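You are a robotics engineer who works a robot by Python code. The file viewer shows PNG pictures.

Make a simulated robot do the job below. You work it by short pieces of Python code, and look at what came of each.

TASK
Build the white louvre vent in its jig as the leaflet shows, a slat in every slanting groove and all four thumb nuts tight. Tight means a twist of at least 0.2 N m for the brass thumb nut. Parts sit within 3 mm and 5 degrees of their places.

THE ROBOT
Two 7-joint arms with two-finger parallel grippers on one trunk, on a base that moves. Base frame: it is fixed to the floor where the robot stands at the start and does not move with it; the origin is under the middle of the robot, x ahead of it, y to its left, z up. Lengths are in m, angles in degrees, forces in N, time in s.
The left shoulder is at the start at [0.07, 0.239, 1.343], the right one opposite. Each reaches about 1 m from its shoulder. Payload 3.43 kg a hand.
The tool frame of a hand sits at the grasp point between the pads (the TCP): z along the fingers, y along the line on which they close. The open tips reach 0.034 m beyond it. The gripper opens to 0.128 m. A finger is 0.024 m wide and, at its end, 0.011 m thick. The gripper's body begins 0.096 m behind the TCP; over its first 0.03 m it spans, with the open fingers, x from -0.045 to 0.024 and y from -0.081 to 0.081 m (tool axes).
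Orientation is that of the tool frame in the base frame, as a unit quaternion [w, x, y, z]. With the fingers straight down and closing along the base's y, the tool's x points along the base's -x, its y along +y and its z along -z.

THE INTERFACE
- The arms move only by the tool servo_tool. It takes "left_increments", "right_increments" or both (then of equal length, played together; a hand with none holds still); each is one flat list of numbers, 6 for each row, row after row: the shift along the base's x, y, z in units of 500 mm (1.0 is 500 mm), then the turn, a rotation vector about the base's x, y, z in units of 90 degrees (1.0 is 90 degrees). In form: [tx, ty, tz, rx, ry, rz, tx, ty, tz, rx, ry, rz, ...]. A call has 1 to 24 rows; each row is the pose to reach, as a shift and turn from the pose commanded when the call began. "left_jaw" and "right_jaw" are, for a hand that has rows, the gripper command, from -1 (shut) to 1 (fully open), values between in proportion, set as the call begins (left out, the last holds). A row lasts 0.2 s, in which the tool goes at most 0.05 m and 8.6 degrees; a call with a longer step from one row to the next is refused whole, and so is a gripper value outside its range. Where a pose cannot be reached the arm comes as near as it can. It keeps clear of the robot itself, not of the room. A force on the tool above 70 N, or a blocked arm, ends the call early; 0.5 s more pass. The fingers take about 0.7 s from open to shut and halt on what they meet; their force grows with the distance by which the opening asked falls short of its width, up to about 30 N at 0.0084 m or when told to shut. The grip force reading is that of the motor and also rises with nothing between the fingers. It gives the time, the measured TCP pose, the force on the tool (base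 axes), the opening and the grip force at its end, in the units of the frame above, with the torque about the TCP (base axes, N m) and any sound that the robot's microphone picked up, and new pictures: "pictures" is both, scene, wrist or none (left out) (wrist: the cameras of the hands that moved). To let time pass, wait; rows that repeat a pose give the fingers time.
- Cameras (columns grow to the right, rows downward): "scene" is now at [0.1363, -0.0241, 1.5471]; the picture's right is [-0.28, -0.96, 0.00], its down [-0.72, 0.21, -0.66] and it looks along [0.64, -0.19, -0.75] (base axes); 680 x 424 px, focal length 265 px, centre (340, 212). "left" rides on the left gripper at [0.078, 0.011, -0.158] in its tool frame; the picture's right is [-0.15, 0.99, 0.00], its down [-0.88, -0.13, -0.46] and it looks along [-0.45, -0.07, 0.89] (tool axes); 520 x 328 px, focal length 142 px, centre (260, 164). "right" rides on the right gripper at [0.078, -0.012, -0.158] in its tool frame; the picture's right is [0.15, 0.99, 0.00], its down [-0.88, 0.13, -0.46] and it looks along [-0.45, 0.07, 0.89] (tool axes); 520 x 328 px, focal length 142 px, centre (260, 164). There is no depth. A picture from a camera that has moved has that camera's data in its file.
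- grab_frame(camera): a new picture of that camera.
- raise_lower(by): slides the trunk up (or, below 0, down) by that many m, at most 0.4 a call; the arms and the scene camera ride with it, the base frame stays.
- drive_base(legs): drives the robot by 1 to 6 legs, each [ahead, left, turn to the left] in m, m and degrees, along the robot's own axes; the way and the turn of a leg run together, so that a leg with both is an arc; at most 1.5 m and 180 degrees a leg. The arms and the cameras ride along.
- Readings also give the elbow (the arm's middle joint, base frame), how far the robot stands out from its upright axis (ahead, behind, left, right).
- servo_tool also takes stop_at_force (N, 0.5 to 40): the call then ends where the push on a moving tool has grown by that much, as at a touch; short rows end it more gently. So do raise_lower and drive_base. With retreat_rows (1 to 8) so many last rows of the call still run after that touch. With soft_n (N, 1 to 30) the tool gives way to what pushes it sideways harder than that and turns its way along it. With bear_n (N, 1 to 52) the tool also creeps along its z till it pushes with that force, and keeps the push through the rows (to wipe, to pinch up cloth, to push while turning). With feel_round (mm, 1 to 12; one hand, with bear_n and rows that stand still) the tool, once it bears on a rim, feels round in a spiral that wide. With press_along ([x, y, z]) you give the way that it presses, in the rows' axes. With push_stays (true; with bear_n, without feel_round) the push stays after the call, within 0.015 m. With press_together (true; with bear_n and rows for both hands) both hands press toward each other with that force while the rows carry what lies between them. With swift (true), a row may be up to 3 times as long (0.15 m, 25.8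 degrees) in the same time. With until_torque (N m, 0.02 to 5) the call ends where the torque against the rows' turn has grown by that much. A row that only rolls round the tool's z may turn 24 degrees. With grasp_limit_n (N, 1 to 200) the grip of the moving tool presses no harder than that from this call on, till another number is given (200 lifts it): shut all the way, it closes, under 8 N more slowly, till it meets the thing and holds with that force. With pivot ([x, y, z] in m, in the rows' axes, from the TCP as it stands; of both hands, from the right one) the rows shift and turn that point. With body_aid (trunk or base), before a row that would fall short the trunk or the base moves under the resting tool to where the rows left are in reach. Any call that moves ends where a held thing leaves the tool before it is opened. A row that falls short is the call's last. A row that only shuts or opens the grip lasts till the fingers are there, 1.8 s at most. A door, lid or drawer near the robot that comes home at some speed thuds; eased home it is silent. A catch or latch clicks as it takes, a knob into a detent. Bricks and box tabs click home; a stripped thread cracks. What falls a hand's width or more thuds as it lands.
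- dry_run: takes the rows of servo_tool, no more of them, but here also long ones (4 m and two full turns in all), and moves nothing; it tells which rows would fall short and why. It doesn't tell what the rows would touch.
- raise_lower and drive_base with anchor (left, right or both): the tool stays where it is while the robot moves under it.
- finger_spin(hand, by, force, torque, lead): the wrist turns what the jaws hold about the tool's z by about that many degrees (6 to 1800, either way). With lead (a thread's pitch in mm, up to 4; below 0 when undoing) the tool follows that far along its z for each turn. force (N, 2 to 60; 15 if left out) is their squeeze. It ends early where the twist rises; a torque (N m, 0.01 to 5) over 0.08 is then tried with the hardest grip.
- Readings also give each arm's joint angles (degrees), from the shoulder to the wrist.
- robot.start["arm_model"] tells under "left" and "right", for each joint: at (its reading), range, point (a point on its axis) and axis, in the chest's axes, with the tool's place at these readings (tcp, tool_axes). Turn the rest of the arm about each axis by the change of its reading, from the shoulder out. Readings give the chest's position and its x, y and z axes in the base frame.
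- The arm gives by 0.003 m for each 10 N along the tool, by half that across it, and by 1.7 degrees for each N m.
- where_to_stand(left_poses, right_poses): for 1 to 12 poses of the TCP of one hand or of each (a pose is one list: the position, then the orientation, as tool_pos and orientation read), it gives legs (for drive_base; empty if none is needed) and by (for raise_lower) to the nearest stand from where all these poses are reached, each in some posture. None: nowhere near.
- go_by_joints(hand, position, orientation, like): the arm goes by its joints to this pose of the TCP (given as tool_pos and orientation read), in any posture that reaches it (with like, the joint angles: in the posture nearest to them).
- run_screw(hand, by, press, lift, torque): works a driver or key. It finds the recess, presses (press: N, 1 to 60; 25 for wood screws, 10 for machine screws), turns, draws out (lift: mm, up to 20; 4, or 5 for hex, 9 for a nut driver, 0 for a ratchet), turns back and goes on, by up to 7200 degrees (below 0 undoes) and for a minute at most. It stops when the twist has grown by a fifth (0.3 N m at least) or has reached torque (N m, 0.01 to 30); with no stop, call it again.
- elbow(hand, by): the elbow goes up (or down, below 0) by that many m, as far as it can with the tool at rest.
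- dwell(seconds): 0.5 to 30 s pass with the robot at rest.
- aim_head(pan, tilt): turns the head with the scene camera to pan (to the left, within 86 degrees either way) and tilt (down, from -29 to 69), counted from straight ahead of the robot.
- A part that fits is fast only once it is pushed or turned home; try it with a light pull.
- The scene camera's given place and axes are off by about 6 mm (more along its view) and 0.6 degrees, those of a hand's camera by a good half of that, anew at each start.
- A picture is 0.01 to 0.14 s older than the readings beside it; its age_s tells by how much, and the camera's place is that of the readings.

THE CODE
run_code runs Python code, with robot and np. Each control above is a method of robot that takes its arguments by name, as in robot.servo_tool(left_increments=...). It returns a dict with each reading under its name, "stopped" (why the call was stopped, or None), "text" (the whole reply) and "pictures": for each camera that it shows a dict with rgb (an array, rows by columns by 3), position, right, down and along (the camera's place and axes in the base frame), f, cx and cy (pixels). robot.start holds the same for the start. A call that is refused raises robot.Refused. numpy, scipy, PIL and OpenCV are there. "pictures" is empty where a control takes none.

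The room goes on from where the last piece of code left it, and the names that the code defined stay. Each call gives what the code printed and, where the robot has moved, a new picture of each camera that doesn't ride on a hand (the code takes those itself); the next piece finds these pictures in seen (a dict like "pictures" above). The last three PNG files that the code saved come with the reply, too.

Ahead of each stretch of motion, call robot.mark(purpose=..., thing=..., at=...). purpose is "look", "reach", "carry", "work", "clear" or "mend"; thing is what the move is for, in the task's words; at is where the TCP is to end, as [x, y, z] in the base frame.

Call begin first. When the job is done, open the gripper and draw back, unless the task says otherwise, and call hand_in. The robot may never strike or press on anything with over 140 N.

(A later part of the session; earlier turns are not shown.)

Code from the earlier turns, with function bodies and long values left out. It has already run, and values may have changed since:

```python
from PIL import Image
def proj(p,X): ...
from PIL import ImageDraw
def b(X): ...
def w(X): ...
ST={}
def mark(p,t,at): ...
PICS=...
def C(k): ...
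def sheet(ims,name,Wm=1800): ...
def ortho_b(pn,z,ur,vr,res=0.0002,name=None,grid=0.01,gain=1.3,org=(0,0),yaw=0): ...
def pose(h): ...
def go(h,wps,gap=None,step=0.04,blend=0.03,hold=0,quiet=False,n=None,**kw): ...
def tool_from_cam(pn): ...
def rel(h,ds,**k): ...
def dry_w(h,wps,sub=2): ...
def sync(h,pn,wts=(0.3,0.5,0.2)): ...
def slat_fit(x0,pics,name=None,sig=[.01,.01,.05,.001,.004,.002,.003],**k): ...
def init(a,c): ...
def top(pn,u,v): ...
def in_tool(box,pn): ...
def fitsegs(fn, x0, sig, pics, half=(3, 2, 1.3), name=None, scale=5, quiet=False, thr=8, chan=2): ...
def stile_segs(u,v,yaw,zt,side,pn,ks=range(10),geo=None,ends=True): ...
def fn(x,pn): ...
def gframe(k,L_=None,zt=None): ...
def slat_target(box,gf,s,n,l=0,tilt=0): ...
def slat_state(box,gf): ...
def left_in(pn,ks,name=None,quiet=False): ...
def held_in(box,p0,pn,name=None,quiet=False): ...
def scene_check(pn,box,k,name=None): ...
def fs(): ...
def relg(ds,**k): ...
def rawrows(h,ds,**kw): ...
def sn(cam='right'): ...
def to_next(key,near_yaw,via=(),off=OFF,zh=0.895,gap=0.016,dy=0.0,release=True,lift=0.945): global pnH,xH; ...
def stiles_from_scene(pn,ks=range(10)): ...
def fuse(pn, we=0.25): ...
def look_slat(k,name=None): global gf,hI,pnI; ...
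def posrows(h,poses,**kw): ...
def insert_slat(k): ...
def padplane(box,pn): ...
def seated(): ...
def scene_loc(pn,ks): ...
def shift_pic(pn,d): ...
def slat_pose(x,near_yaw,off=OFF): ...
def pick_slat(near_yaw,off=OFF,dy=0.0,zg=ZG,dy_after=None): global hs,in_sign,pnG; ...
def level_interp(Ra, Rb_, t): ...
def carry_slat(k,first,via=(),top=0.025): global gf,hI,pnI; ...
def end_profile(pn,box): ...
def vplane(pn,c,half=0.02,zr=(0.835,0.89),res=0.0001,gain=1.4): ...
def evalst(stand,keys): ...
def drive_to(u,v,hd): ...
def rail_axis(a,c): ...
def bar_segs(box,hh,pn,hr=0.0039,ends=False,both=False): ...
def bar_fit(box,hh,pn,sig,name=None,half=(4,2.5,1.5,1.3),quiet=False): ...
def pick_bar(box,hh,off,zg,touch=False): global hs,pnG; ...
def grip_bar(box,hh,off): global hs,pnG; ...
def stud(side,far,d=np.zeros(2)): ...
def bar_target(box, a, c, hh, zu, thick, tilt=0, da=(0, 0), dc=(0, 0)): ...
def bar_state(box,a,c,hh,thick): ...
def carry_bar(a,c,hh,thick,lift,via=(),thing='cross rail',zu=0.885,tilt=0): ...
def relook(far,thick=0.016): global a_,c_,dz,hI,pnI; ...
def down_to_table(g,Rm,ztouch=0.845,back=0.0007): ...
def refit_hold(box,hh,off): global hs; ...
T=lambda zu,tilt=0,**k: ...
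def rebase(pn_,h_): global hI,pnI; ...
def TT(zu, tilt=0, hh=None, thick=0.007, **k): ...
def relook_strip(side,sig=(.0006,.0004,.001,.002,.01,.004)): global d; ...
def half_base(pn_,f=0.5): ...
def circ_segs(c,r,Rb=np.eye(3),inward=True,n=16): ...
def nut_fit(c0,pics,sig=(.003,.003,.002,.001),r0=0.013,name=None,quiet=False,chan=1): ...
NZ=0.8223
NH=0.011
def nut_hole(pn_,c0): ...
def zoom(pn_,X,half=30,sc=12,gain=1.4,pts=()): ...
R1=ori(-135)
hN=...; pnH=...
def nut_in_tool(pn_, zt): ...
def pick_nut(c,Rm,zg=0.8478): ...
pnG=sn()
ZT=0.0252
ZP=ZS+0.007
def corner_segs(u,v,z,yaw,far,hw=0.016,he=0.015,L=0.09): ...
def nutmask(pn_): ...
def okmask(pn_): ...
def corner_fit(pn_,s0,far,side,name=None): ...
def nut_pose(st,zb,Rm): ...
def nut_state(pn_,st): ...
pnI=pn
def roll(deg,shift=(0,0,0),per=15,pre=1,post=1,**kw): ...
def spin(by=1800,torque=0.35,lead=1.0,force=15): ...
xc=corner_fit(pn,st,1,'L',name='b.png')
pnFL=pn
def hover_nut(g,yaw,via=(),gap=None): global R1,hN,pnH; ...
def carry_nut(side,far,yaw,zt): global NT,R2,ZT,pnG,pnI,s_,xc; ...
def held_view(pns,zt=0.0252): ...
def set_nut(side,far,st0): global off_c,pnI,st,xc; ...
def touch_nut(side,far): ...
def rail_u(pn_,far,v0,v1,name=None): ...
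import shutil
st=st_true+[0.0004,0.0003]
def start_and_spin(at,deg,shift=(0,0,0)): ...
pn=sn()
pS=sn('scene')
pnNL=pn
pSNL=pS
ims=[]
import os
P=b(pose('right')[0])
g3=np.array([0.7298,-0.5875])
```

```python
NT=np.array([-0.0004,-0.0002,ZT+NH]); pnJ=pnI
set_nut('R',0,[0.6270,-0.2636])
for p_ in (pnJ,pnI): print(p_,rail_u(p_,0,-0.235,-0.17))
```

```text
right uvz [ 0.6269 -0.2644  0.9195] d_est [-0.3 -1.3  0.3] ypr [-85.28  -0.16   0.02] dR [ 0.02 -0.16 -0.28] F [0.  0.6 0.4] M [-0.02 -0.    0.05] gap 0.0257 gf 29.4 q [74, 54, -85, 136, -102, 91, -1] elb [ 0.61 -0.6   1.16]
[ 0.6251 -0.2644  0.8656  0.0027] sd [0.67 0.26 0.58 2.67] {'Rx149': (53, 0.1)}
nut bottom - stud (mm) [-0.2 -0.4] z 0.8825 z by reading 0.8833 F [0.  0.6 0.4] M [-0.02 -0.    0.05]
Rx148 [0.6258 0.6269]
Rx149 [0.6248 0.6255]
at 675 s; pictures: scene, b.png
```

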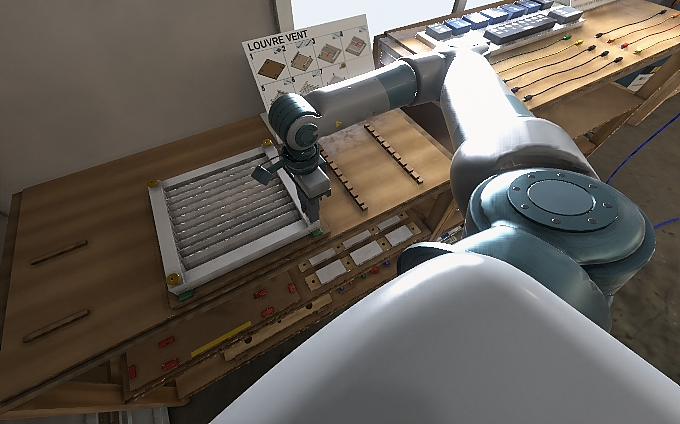

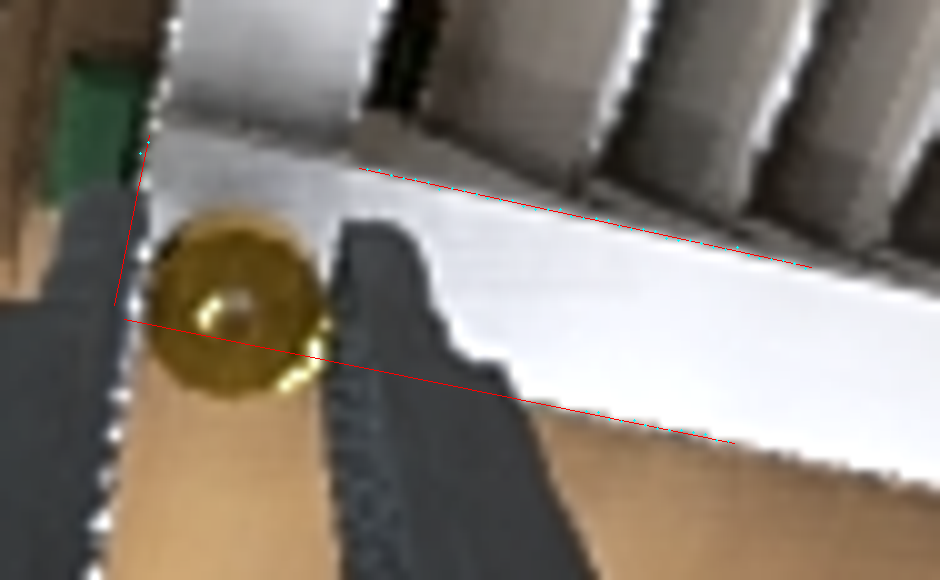

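```python
st=st+[-0.0002,-0.0001]; off_c=st-xc[:2]
r=touch_nut('R',0); print(ST["right joints allow a turn about the tool's z of"])
```

```text
right uvz [ 0.6269 -0.265   0.9085] d_est [ 0.9 -0.9  2.8] ypr [-85.28  -0.09  -0.07] dR [-0.07 -0.09 -0.28] F [-0.9  0.3  0.9] M [0.01 0.08 0.  ] gap 0.0257 gf 29.9 q [73, 54, -86, 135, -104, 90, -2] elb [ 0.61 -0.6   1.15]
["stopped in row 9 (right hand): the force on the tool changed by as much as was asked; the commanded pose now lies on the row's line, as far along as the tool got"]
[ 0.6251 -0.2656  0.8657  0.0025] sd [2.   0.27 0.57 2.67] {'Rx150': (52, 0.11)}
nut bottom - stud (mm) [ 0.6 -0.1] z 0.8728 z by reading 0.8723 F [-0.9  0.3  0.9] M [0.01 0.08 0.  ]
[180.0, -170.0]
at 677 s; pictures: scene, b.png
```

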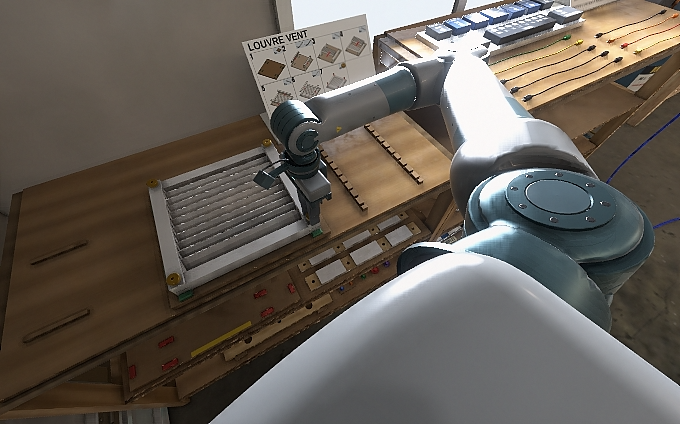

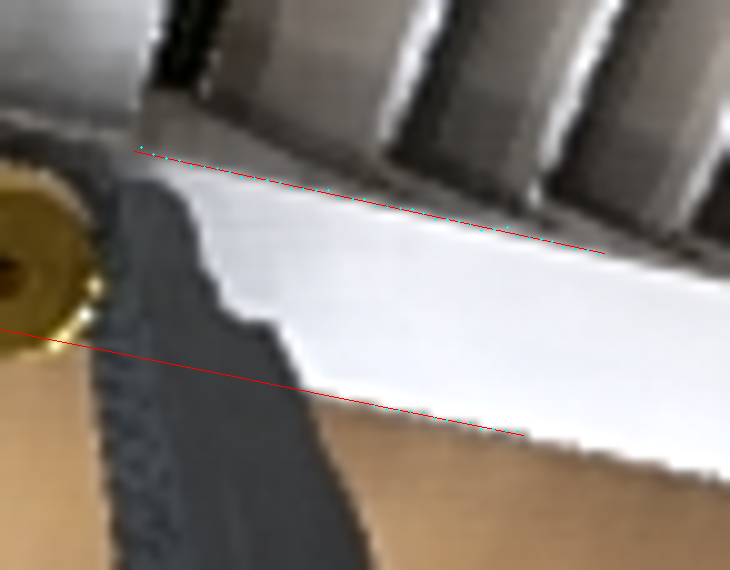

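```python
r=start_and_spin(st,155,shift=(-0.0003,0,0))
if r['stopped'] is None and 'fingers rolled' in r['text']: r=spin(torque=0.28,lead=1.2)
pn=sn(); pS=sn('scene'); pnNR=pn; sheet([zoom(pn,[*st,0.877],half=40,sc=11,gain=1.1,pts=[[*st,0.8767]]),zoom(pS,[*st,0.877],half=22,sc=20,gain=1.2,pts=[[*st,0.8657],[*st,0.8767]])],'a.png'); print(b(tool_from_cam(pn)[0]))
```

```text
right uvz [ 0.6269 -0.2654  0.9067] d_est [0. 0. 0.] ypr [120.17  -0.05  -0.15] dR [0. 0. 0.] F [-0.5 -4.4  5.1] M [0.   0.   0.04] gap 0.0257 gf 29.9 q [60, 53, -70, 135, -105, 99, 150] elb [ 0.59 -0.6   1.1 ]
["right joints allow a turn about the tool's z of: [20.0, -320.0]"]
nut bottom 0.8704999999999999
right uvz [ 0.6268 -0.2656  0.9067] d_est [0. 0. 0.] ypr [120.01  -0.05  -0.15] dR [0. 0. 0.] F [ 0.6 -2.4  4. ] M [-0.07 -0.04 -0.01] gap 0.0257 gf 30.0 q [60, 53, -70, 135, -106, 99, 151] elb [ 0.59 -0.6   1.1 ]
right uvz [ 0.6277 -0.265   0.9038] d_est [0. 0. 0.] ypr [120.74   0.26  -0.26] dR [0. 0. 0.] F [-0.5  0.7 -0.2] M [ 0.   -0.01  0.  ] gap 0.0406 gf 0.1 q [42, 45, -47, 135, -110, 115, 144] elb [ 0.57 -0.57  1.01]
['clock: 745.2', 'fingers rolled: 1080.0', 'strokes: 7'] None
right uvz [ 0.6278 -0.2652  0.9035] d_est [0. 0. 0.] ypr [-179.34    0.57   -0.04] dR [0. 0. 0.] F [-0.2 -0.5 -0.2] M [ 0.   -0.03  0.  ] gap 0.0407 gf 0.1 q [45, 47, -51, 135, -109, 112, 85] elb [ 0.57 -0.58  1.03]
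['clock: 779.3', 'fingers rolled: 297.0', 'strokes: 4', 'stopped: the twist at the wrist rose to the torque asked for'] the twist at the wrist rose to the torque asked for
[ 0.6268 -0.2654  0.9036]
at 779 s; pictures: scene, a.png
```

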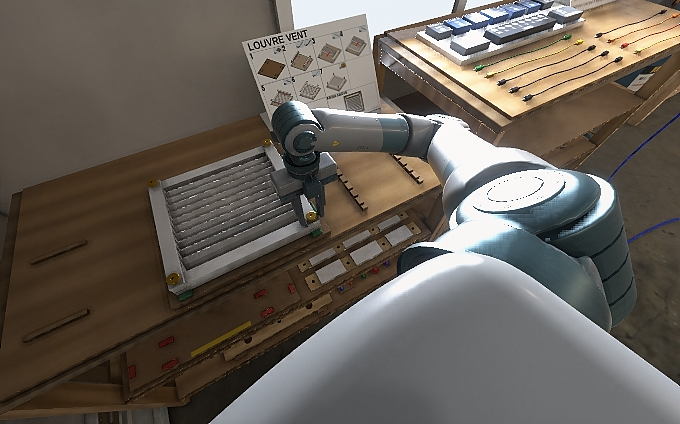

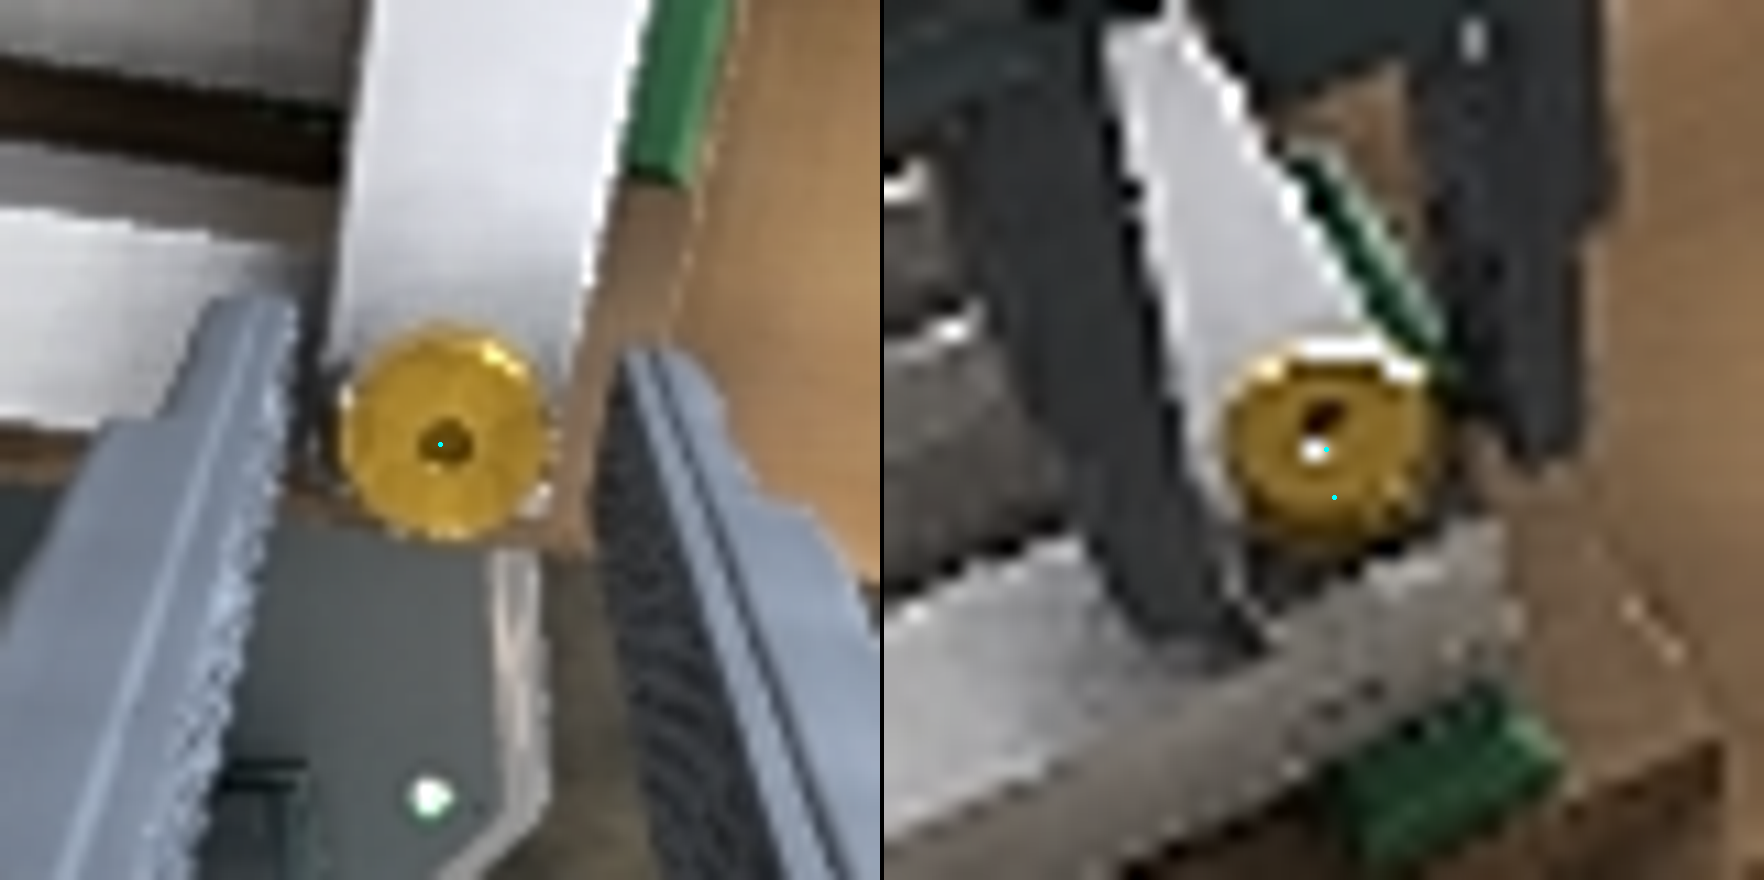

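```python
P,Rm=pose('right'); P=b(P); end=[0.62,-0.42,1.03]
wps=[([P[0],P[1],0.95],None),(end,None)]; t_=dry_w('right',wps,sub=3); print(t_)
mark('clear','thumb nut',end); go('right',wps,gap=0.07,step=0.04,blend=0.02)
pn=sn(); pS=sn('scene')
Image.fromarray(np.clip(C(pS)['rgb'][115:325,125:355]*1.25,0,255).astype(np.uint8)).resize((1380,1260),Image.BICUBIC).save('a.png')
Image.fromarray(np.clip(C(pn)['rgb']*1.1,0,255).astype(np.uint8)).resize((1560,984),Image.BICUBIC).save('b.png')
Image.fromarray(np.clip(C(pS)['rgb'][5:145,235:385]*1.2,0,255).astype(np.uint8)).resize((1200,1120),Image.BICUBIC).save('c.png')
```

```text
every row is in reach
right uvz [ 0.6186 -0.4216  1.0299] d_est [-1.4 -1.6 -0.1] ypr [-179.12    0.35    0.09] dR [ 0.13 -0.22  0.23] F [-0.1 -0.6  0.2] M [-0.04 -0.   -0.02] gap 0.0705 gf 0.1 q [68, 79, -58, 138, -84, 100, 70] elb [ 0.47 -0.72  1.2 ]
at 782 s; pictures: scene, a.png, b.png, c.png
```

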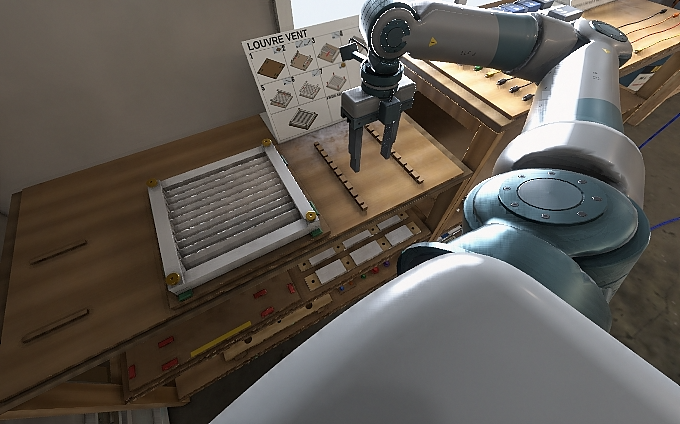

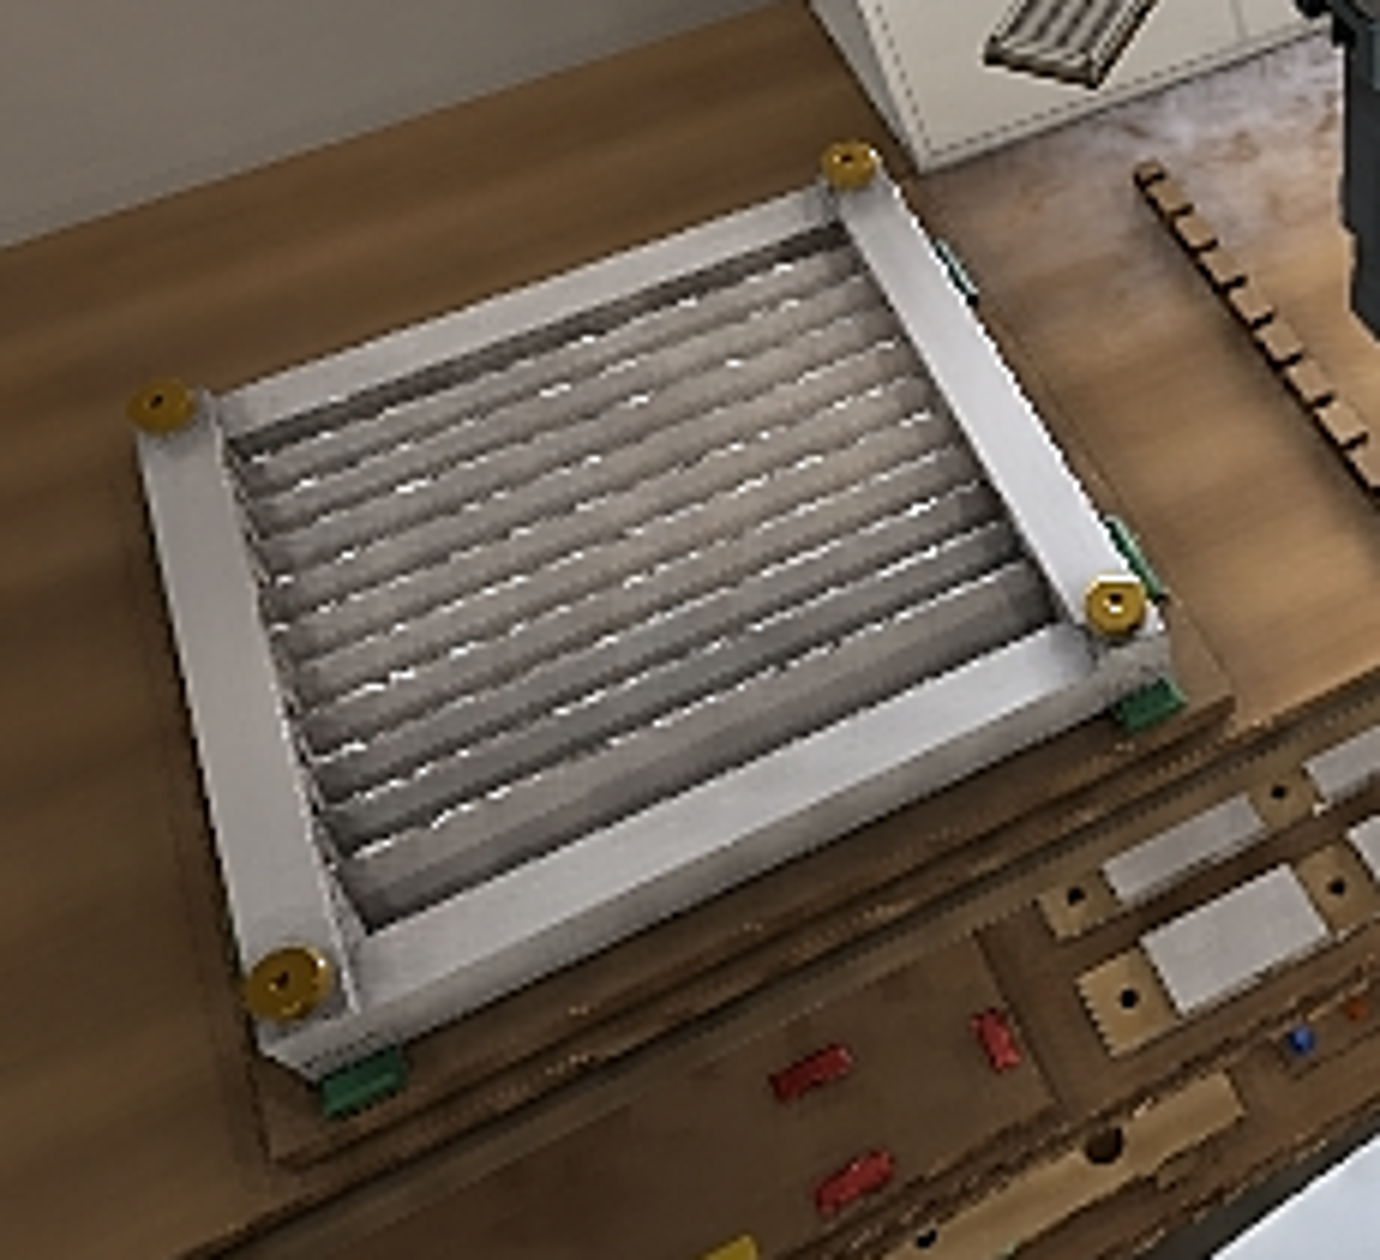

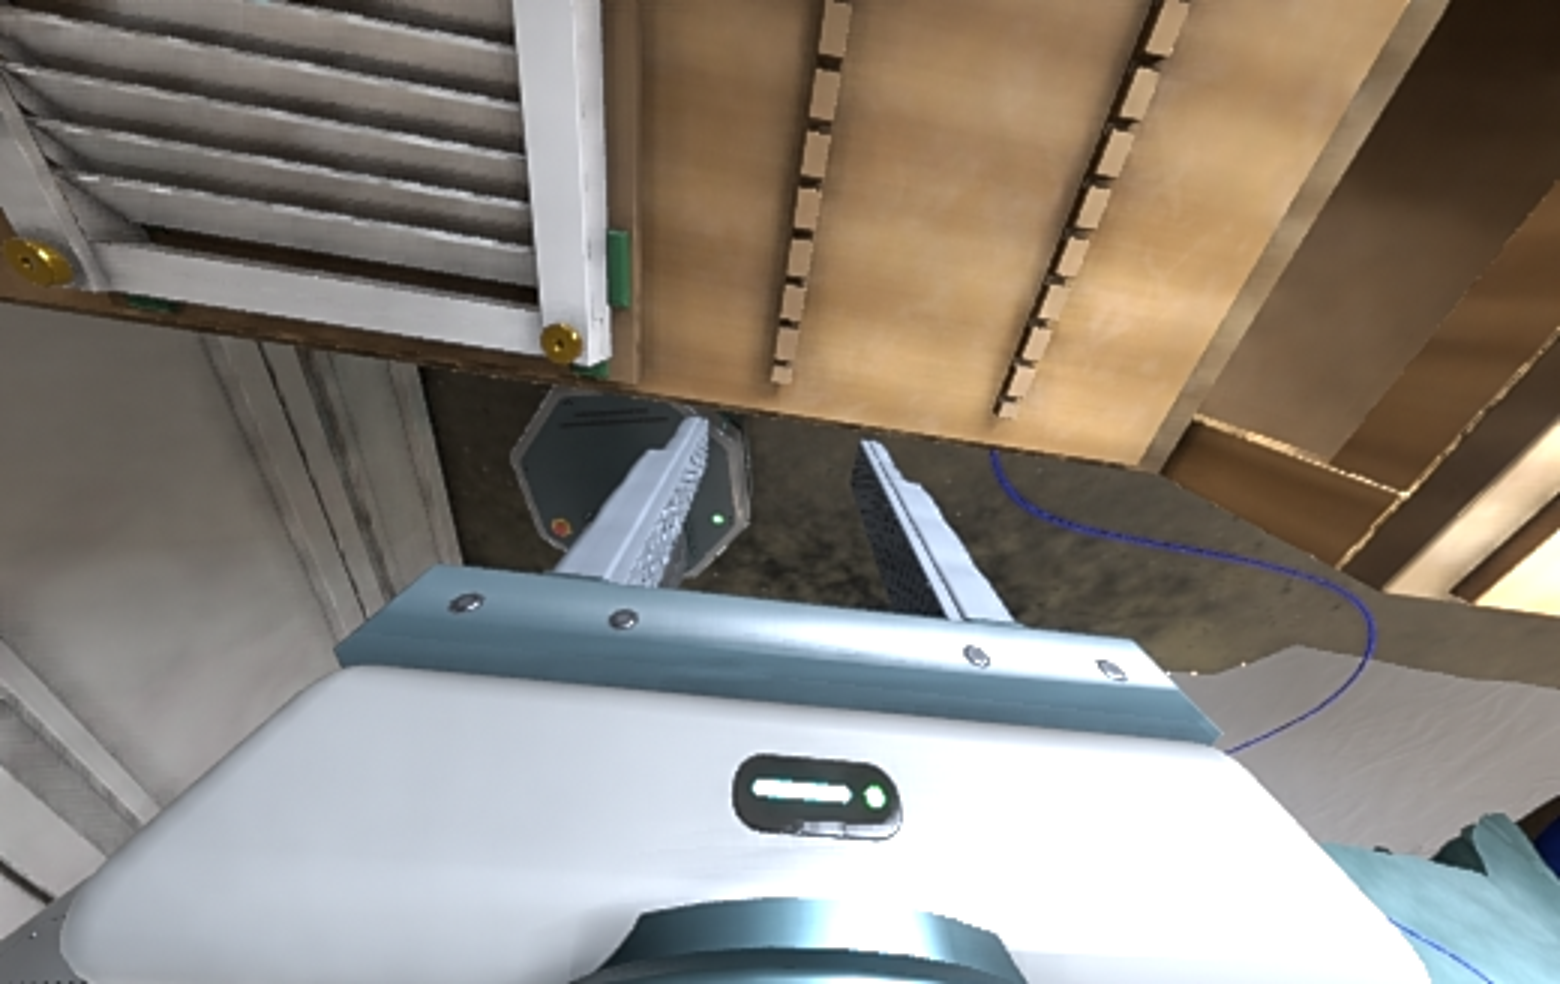

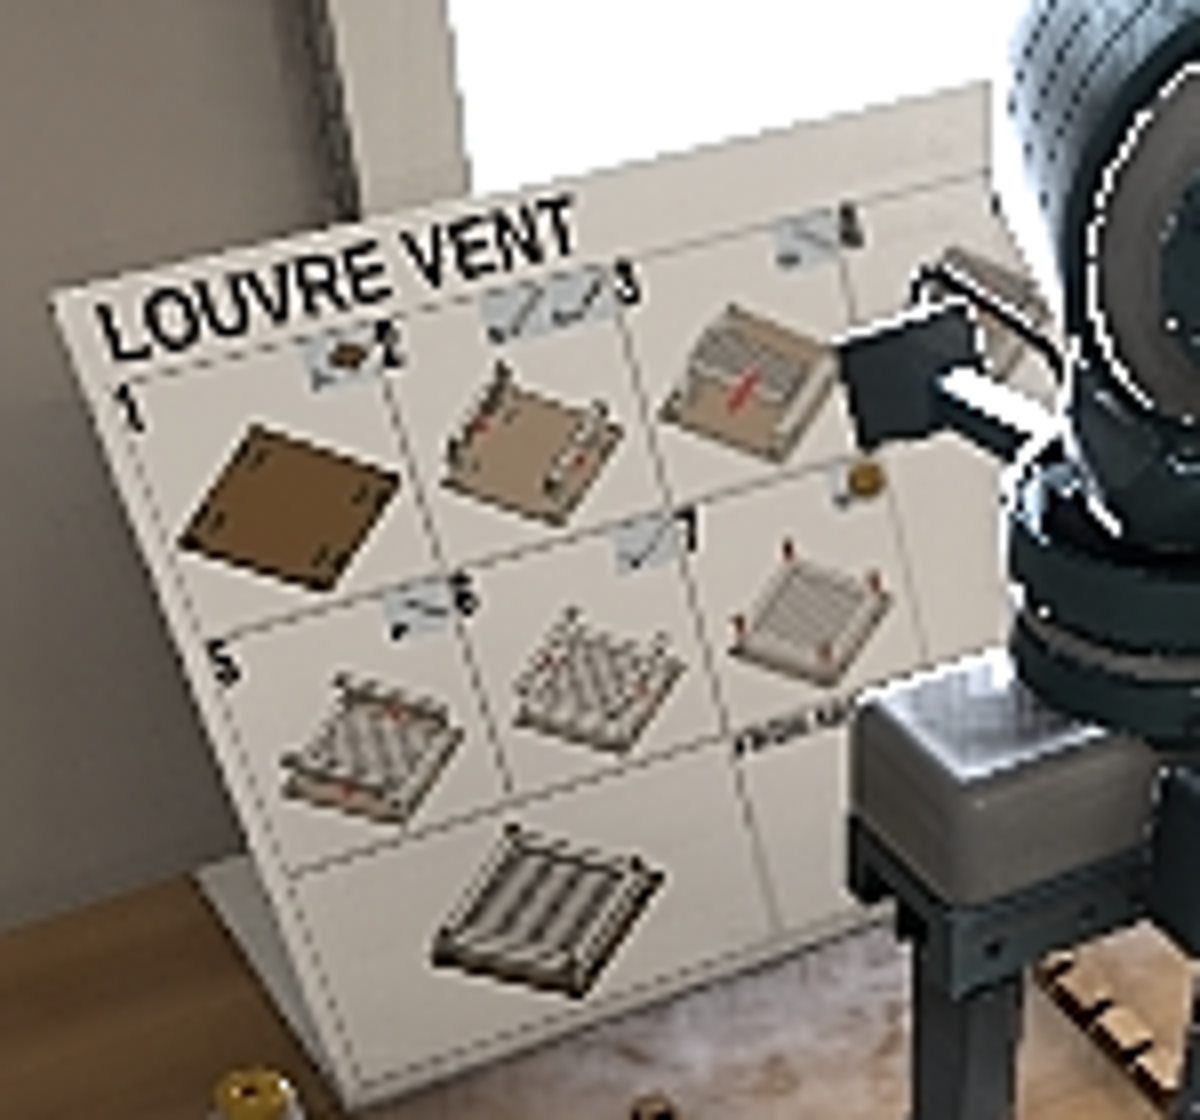

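```python
ims=[]
for p_,s0 in ((pn,stud('L',0)),(pn,stud('R',0)),(pS,stud('L',1)),(pS,stud('R',1))):
    c=np.round(s0,3); ortho_b(p_,ZP,(c[0]-0.03,c[0]+0.04),(c[1]-0.03,c[1]+0.04),res=0.0001,name='t.png',grid=0.005,gain=1.3); ims.append(Image.open('t.png').copy()); print(p_,c,b(C(p_)['position']))
sheet(ims,'a.png',Wm=1500); os.remove('t.png')
ortho_b(pS,0.856,(0.59,0.97),(-0.30,0.10),res=0.0003,name='b.png',grid=0.025,gain=1.3); None
```

```text
Rx153 [0.625 0.063] [ 0.6941 -0.4074  1.1837]
Rx153 [ 0.626 -0.265] [ 0.6941 -0.4074  1.1837]
Sx154 [0.934 0.065] [ 0.2743 -0.1494  1.4253]
Sx154 [ 0.935 -0.264] [ 0.2743 -0.1494  1.4253]
at 782 s; pictures: a.png, b.png
```

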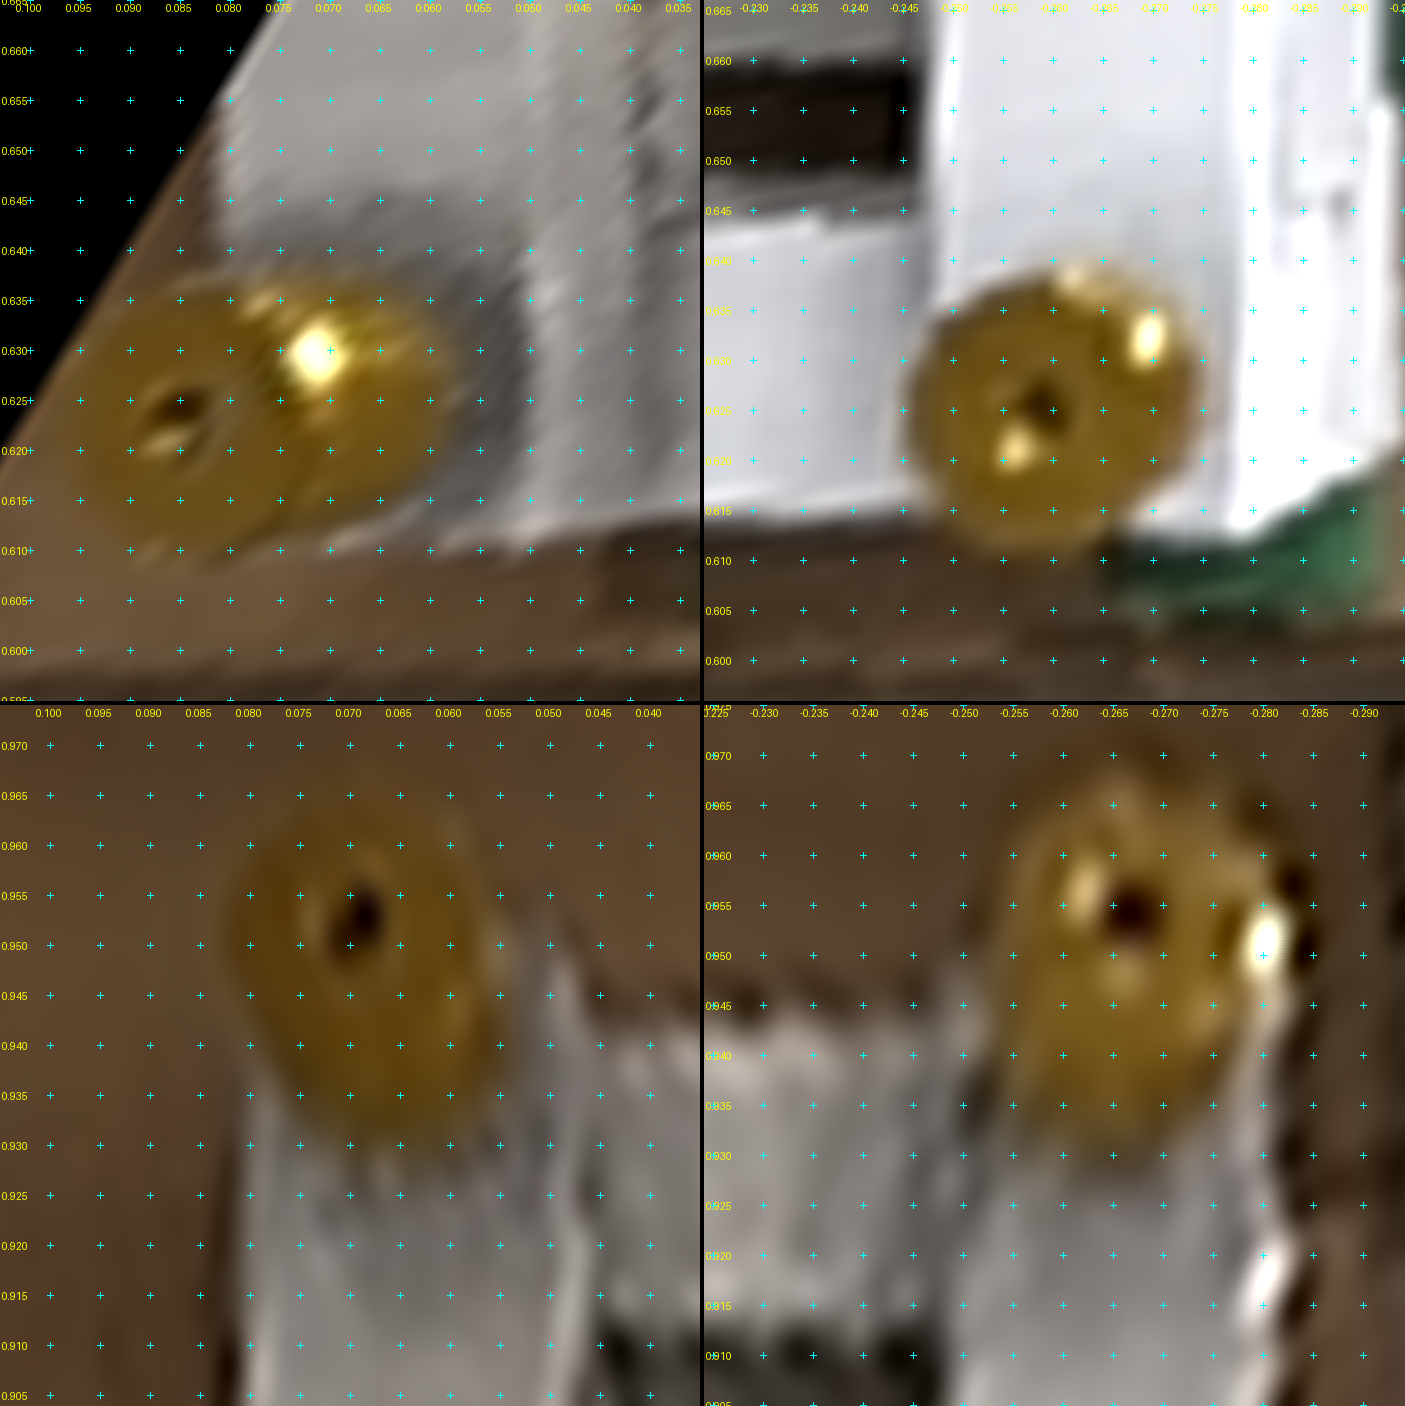

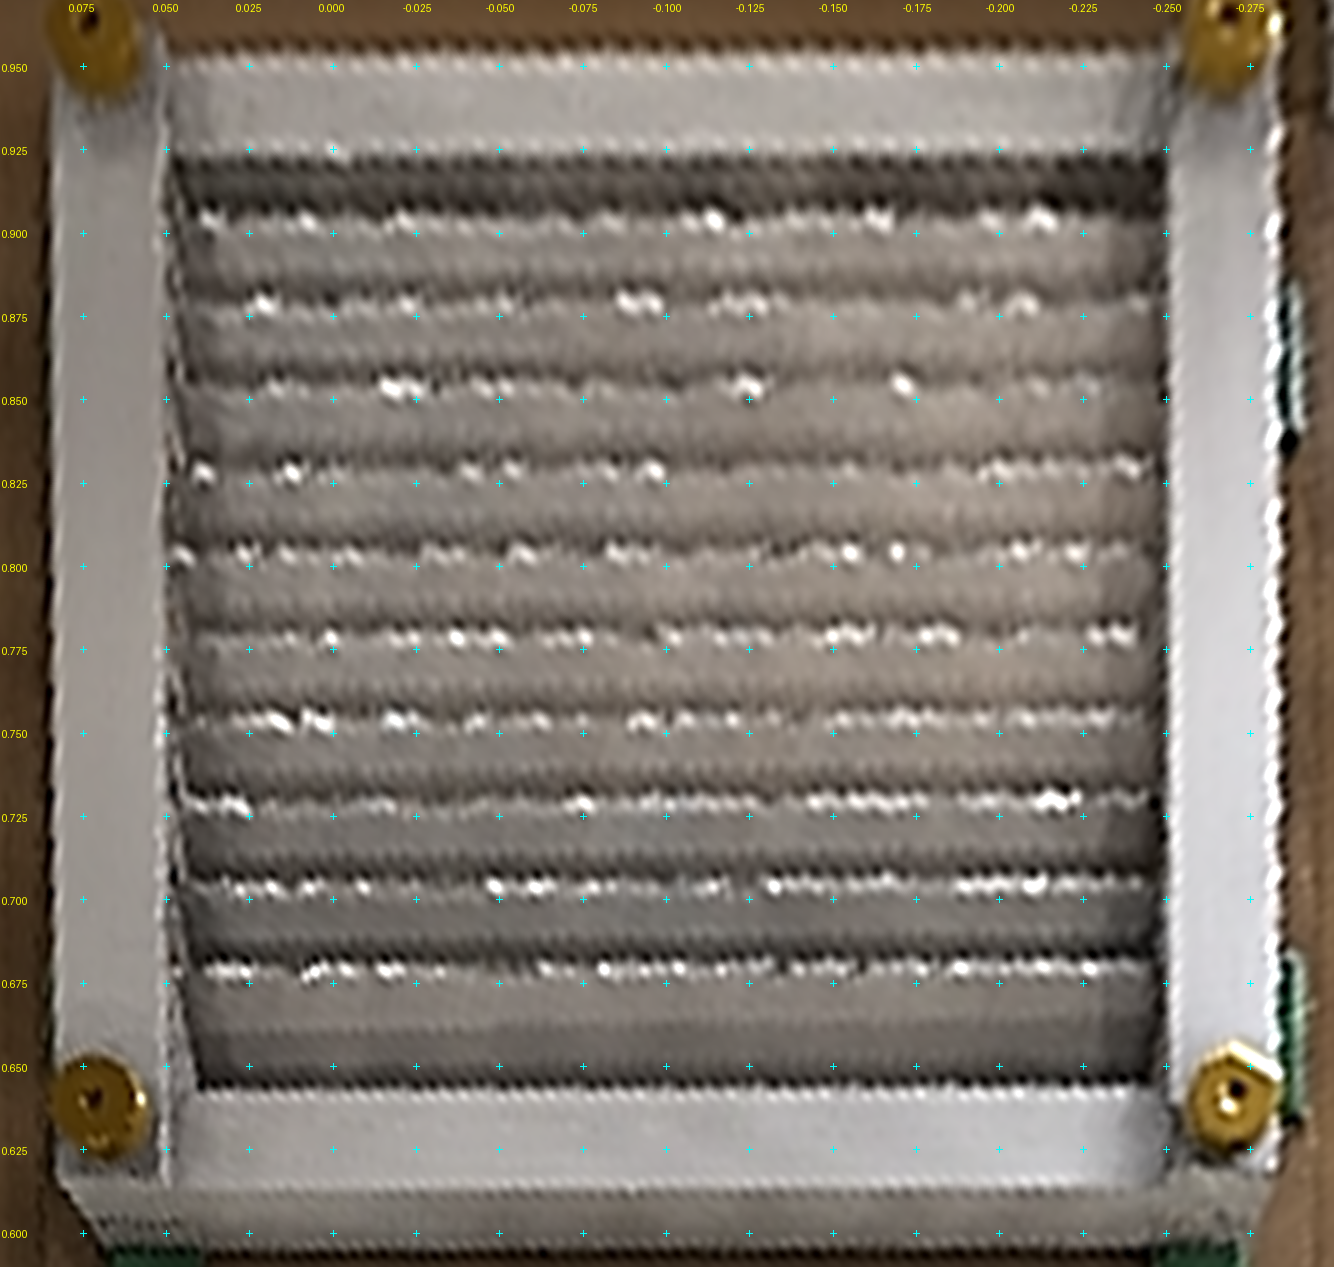

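```python
def cyl_view(p_,c,zs,half=16,sc=18,gain=1.5):
    an=np.linspace(0,2*np.pi,28,endpoint=False); q=C(p_); im=zoom(p_,[*c,np.mean(zs)],half=half,sc=sc,gain=gain); e=proj(q,w(np.array([[*c,np.mean(zs)]])))[0].astype(int); d_=ImageDraw.Draw(im)
    for z_,col in zip(zs,[(255,0,0),(0,255,0),(0,255,255)]):
        K=(proj(q,w(np.array([[c[0]+0.013*np.cos(t),c[1]+0.013*np.sin(t),z_] for t in an])))-np.maximum(e-half,0))*sc
        for k_ in K: d_.ellipse([k_[0]-1.5,k_[1]-1.5,k_[0]+1.5,k_[1]+1.5],fill=col)
    return im
ims=[]
for p_ in ('Rx105','Rx106','Rx110'):
    x=nut_fit([0.7436,0.3063,NZ],[p_],sig=(.004,.004,.0001,.0003),quiet=True); ims.append(cyl_view(p_,x[:2],[0.8112,0.8152,NZ]))
ims.append(cyl_view(pn,[0.626,0.0655],[ZP,ZP+0.004,ZP+0.0111],half=16))
ims.append(cyl_view(pn,[0.6265,-0.2635],[ZP,ZP+0.004,ZP+0.0111],half=16))
ims.append(cyl_view('Rx148',stud('R',1)+[0.0005,0.0012],[ZP,ZP+0.004,ZP+0.0111],half=16) if False else ims[-1])
sheet(ims[:5],'a.png')
for p_ in [k for k in list(PICS)[-45:] if PICS[k][1]=='right']:
    q=C(p_); out=[]
    for nm,s0 in (('FL',stud('L',1)),('FR',stud('R',1)),('NL',stud('L',0))):
        X=w([*s0,0.875]); dpt=(X-q['position'])@q['along']; e=proj(q,X[None])[0]
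        if dpt>0.05 and 10<e[0]<510 and 10<e[1]<185 and np.linalg.norm((X-q['position'])[:2])>0.2: out.append((nm,np.round(e),round(dpt,2)))
    if out: print(p_,out)
```

```text
Rx114 [('NL', array([ 82., 150.]), np.float64(0.25))]
Rx115 [('NL', array([ 55., 158.]), np.float64(0.21))]
Rx116 [('NL', array([ 54., 157.]), np.float64(0.21))]
Rx123 [('FR', array([76., 15.]), np.float64(0.17))]
Rx148 [('FR', array([416., 176.]), np.float64(0.27))]
Rx153 [('NL', array([13., 88.]), np.float64(0.27))]
at 782 s; pictures: a.png
```

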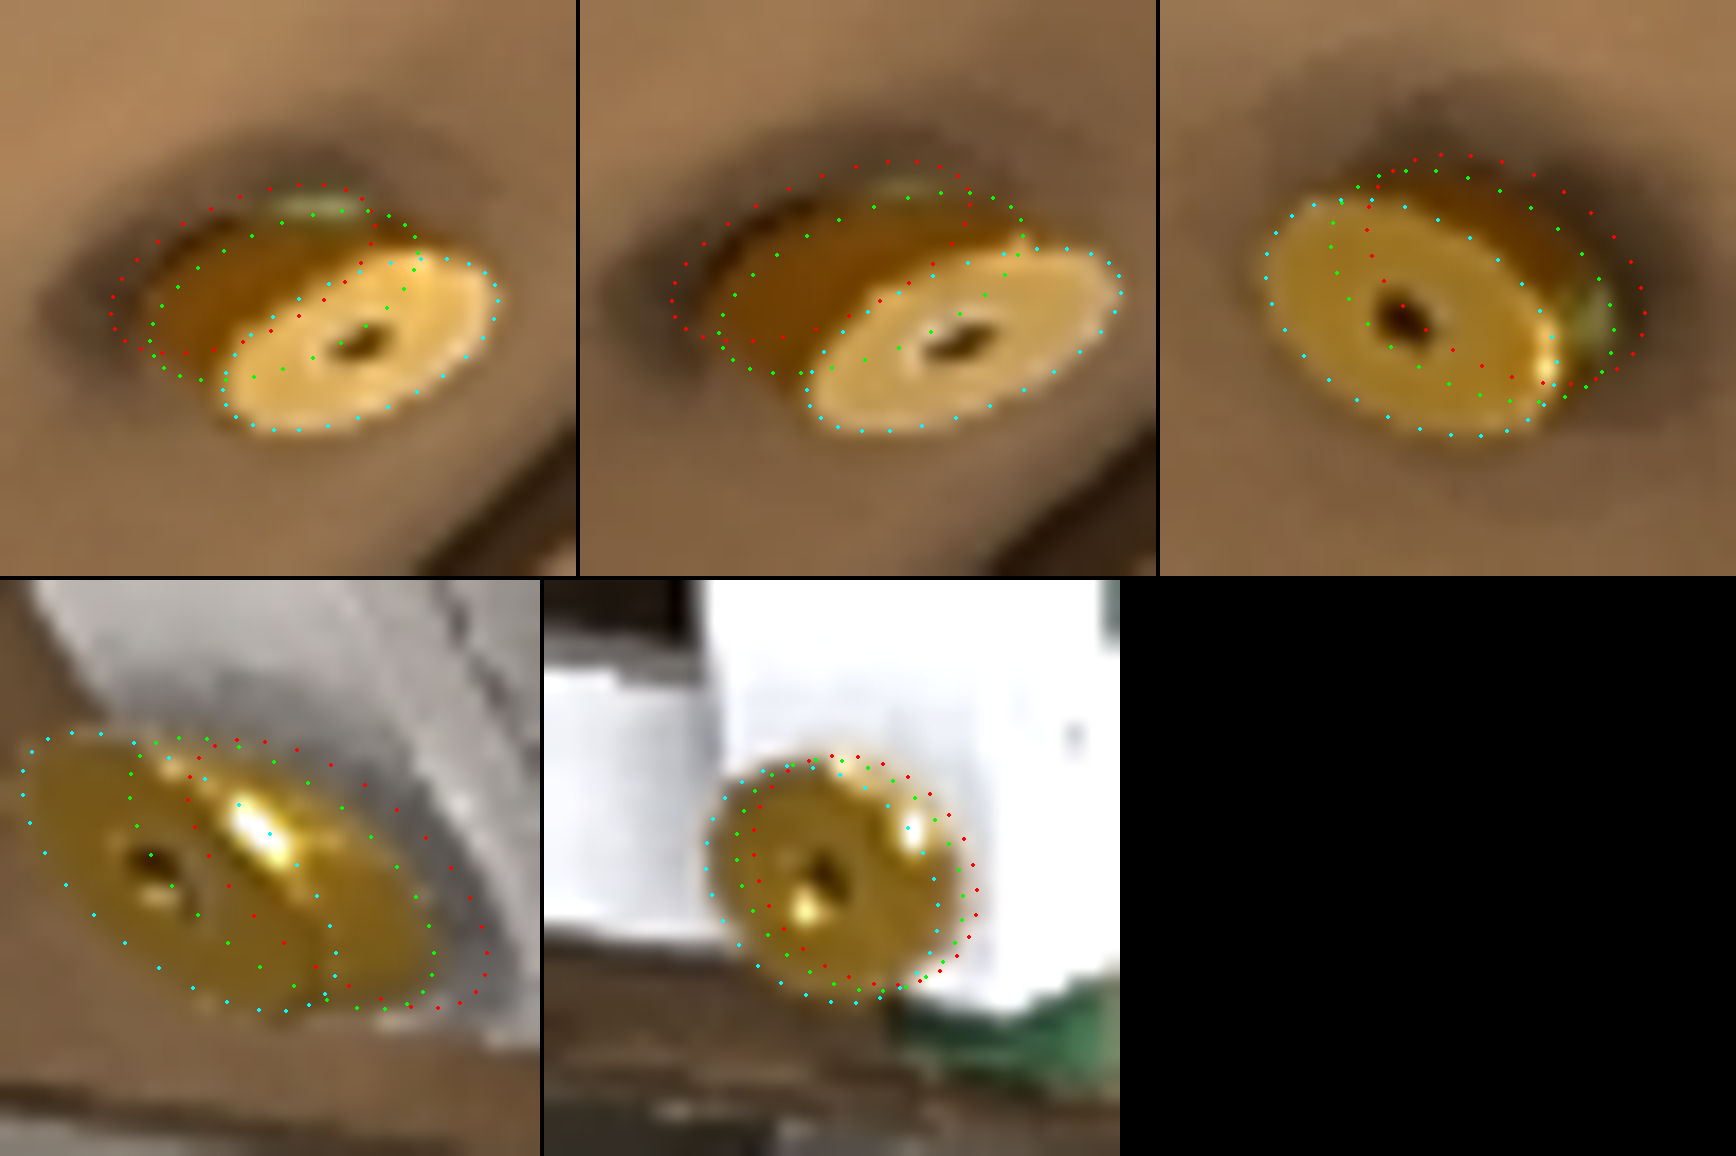

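```python
ims=[]
for p_ in ('Rx148','Rx149','Rx150'):
    ortho_b(p_,ZP,(0.90,0.99),(-0.30,-0.235),res=0.00012,name='t.png',grid=0.005,gain=1.1); ims.append(Image.open('t.png').copy()); print(p_,b(C(p_)['position']))
sheet(ims,'a.png',Wm=1900); os.remove('t.png')
sheet([cyl_view(p_,stud('R',1)+[0.001,0.0005],[ZP,ZP+0.004,ZP+0.0111],half=20,sc=14,gain=1.1) for p_ in ('Rx148','Rx149','Rx150')],'b.png')
```

```text
Rx148 [ 0.6076 -0.188   1.1058]
Rx149 [ 0.6076 -0.1897  1.0725]
Rx150 [ 0.6084 -0.1905  1.0627]
at 782 s; pictures: a.png, b.png
```

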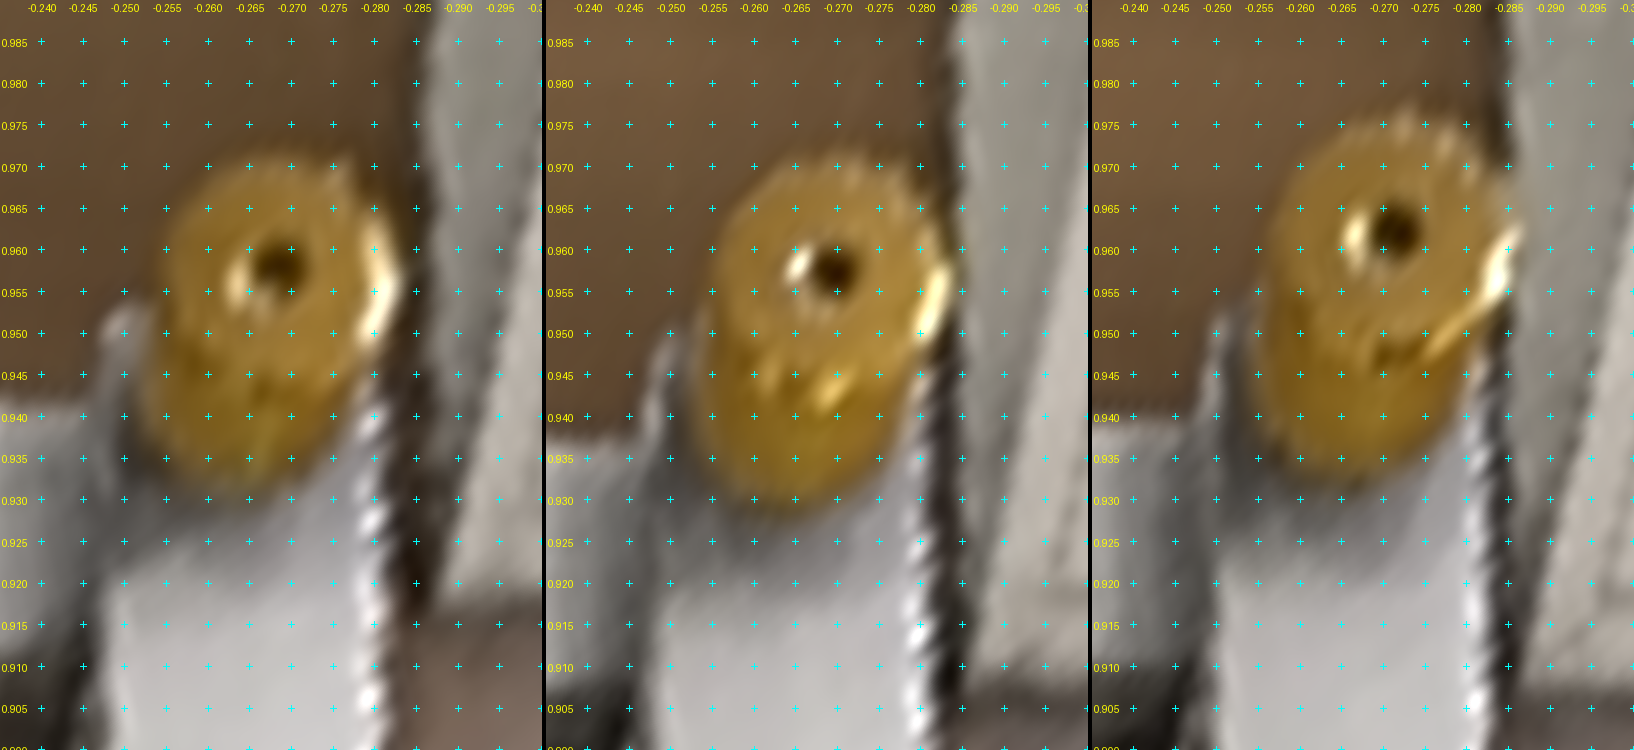

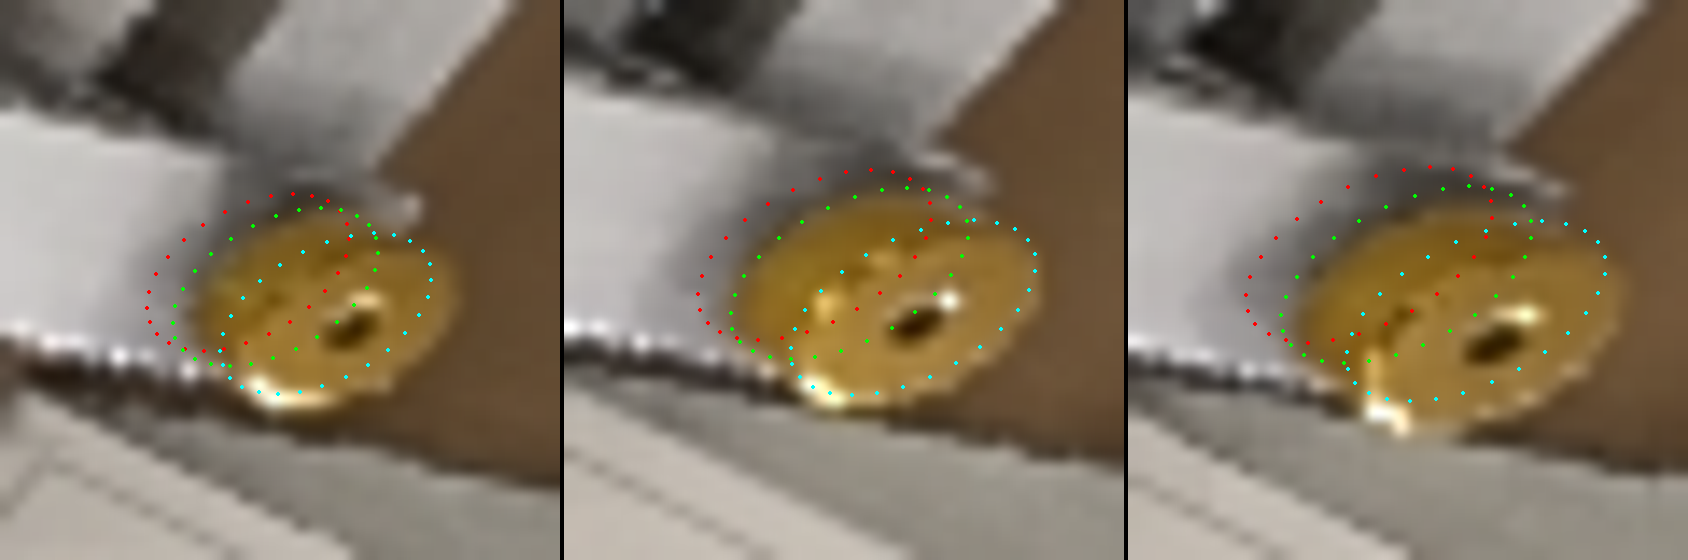

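Request:
hand_in()

```text
Handed in.
```

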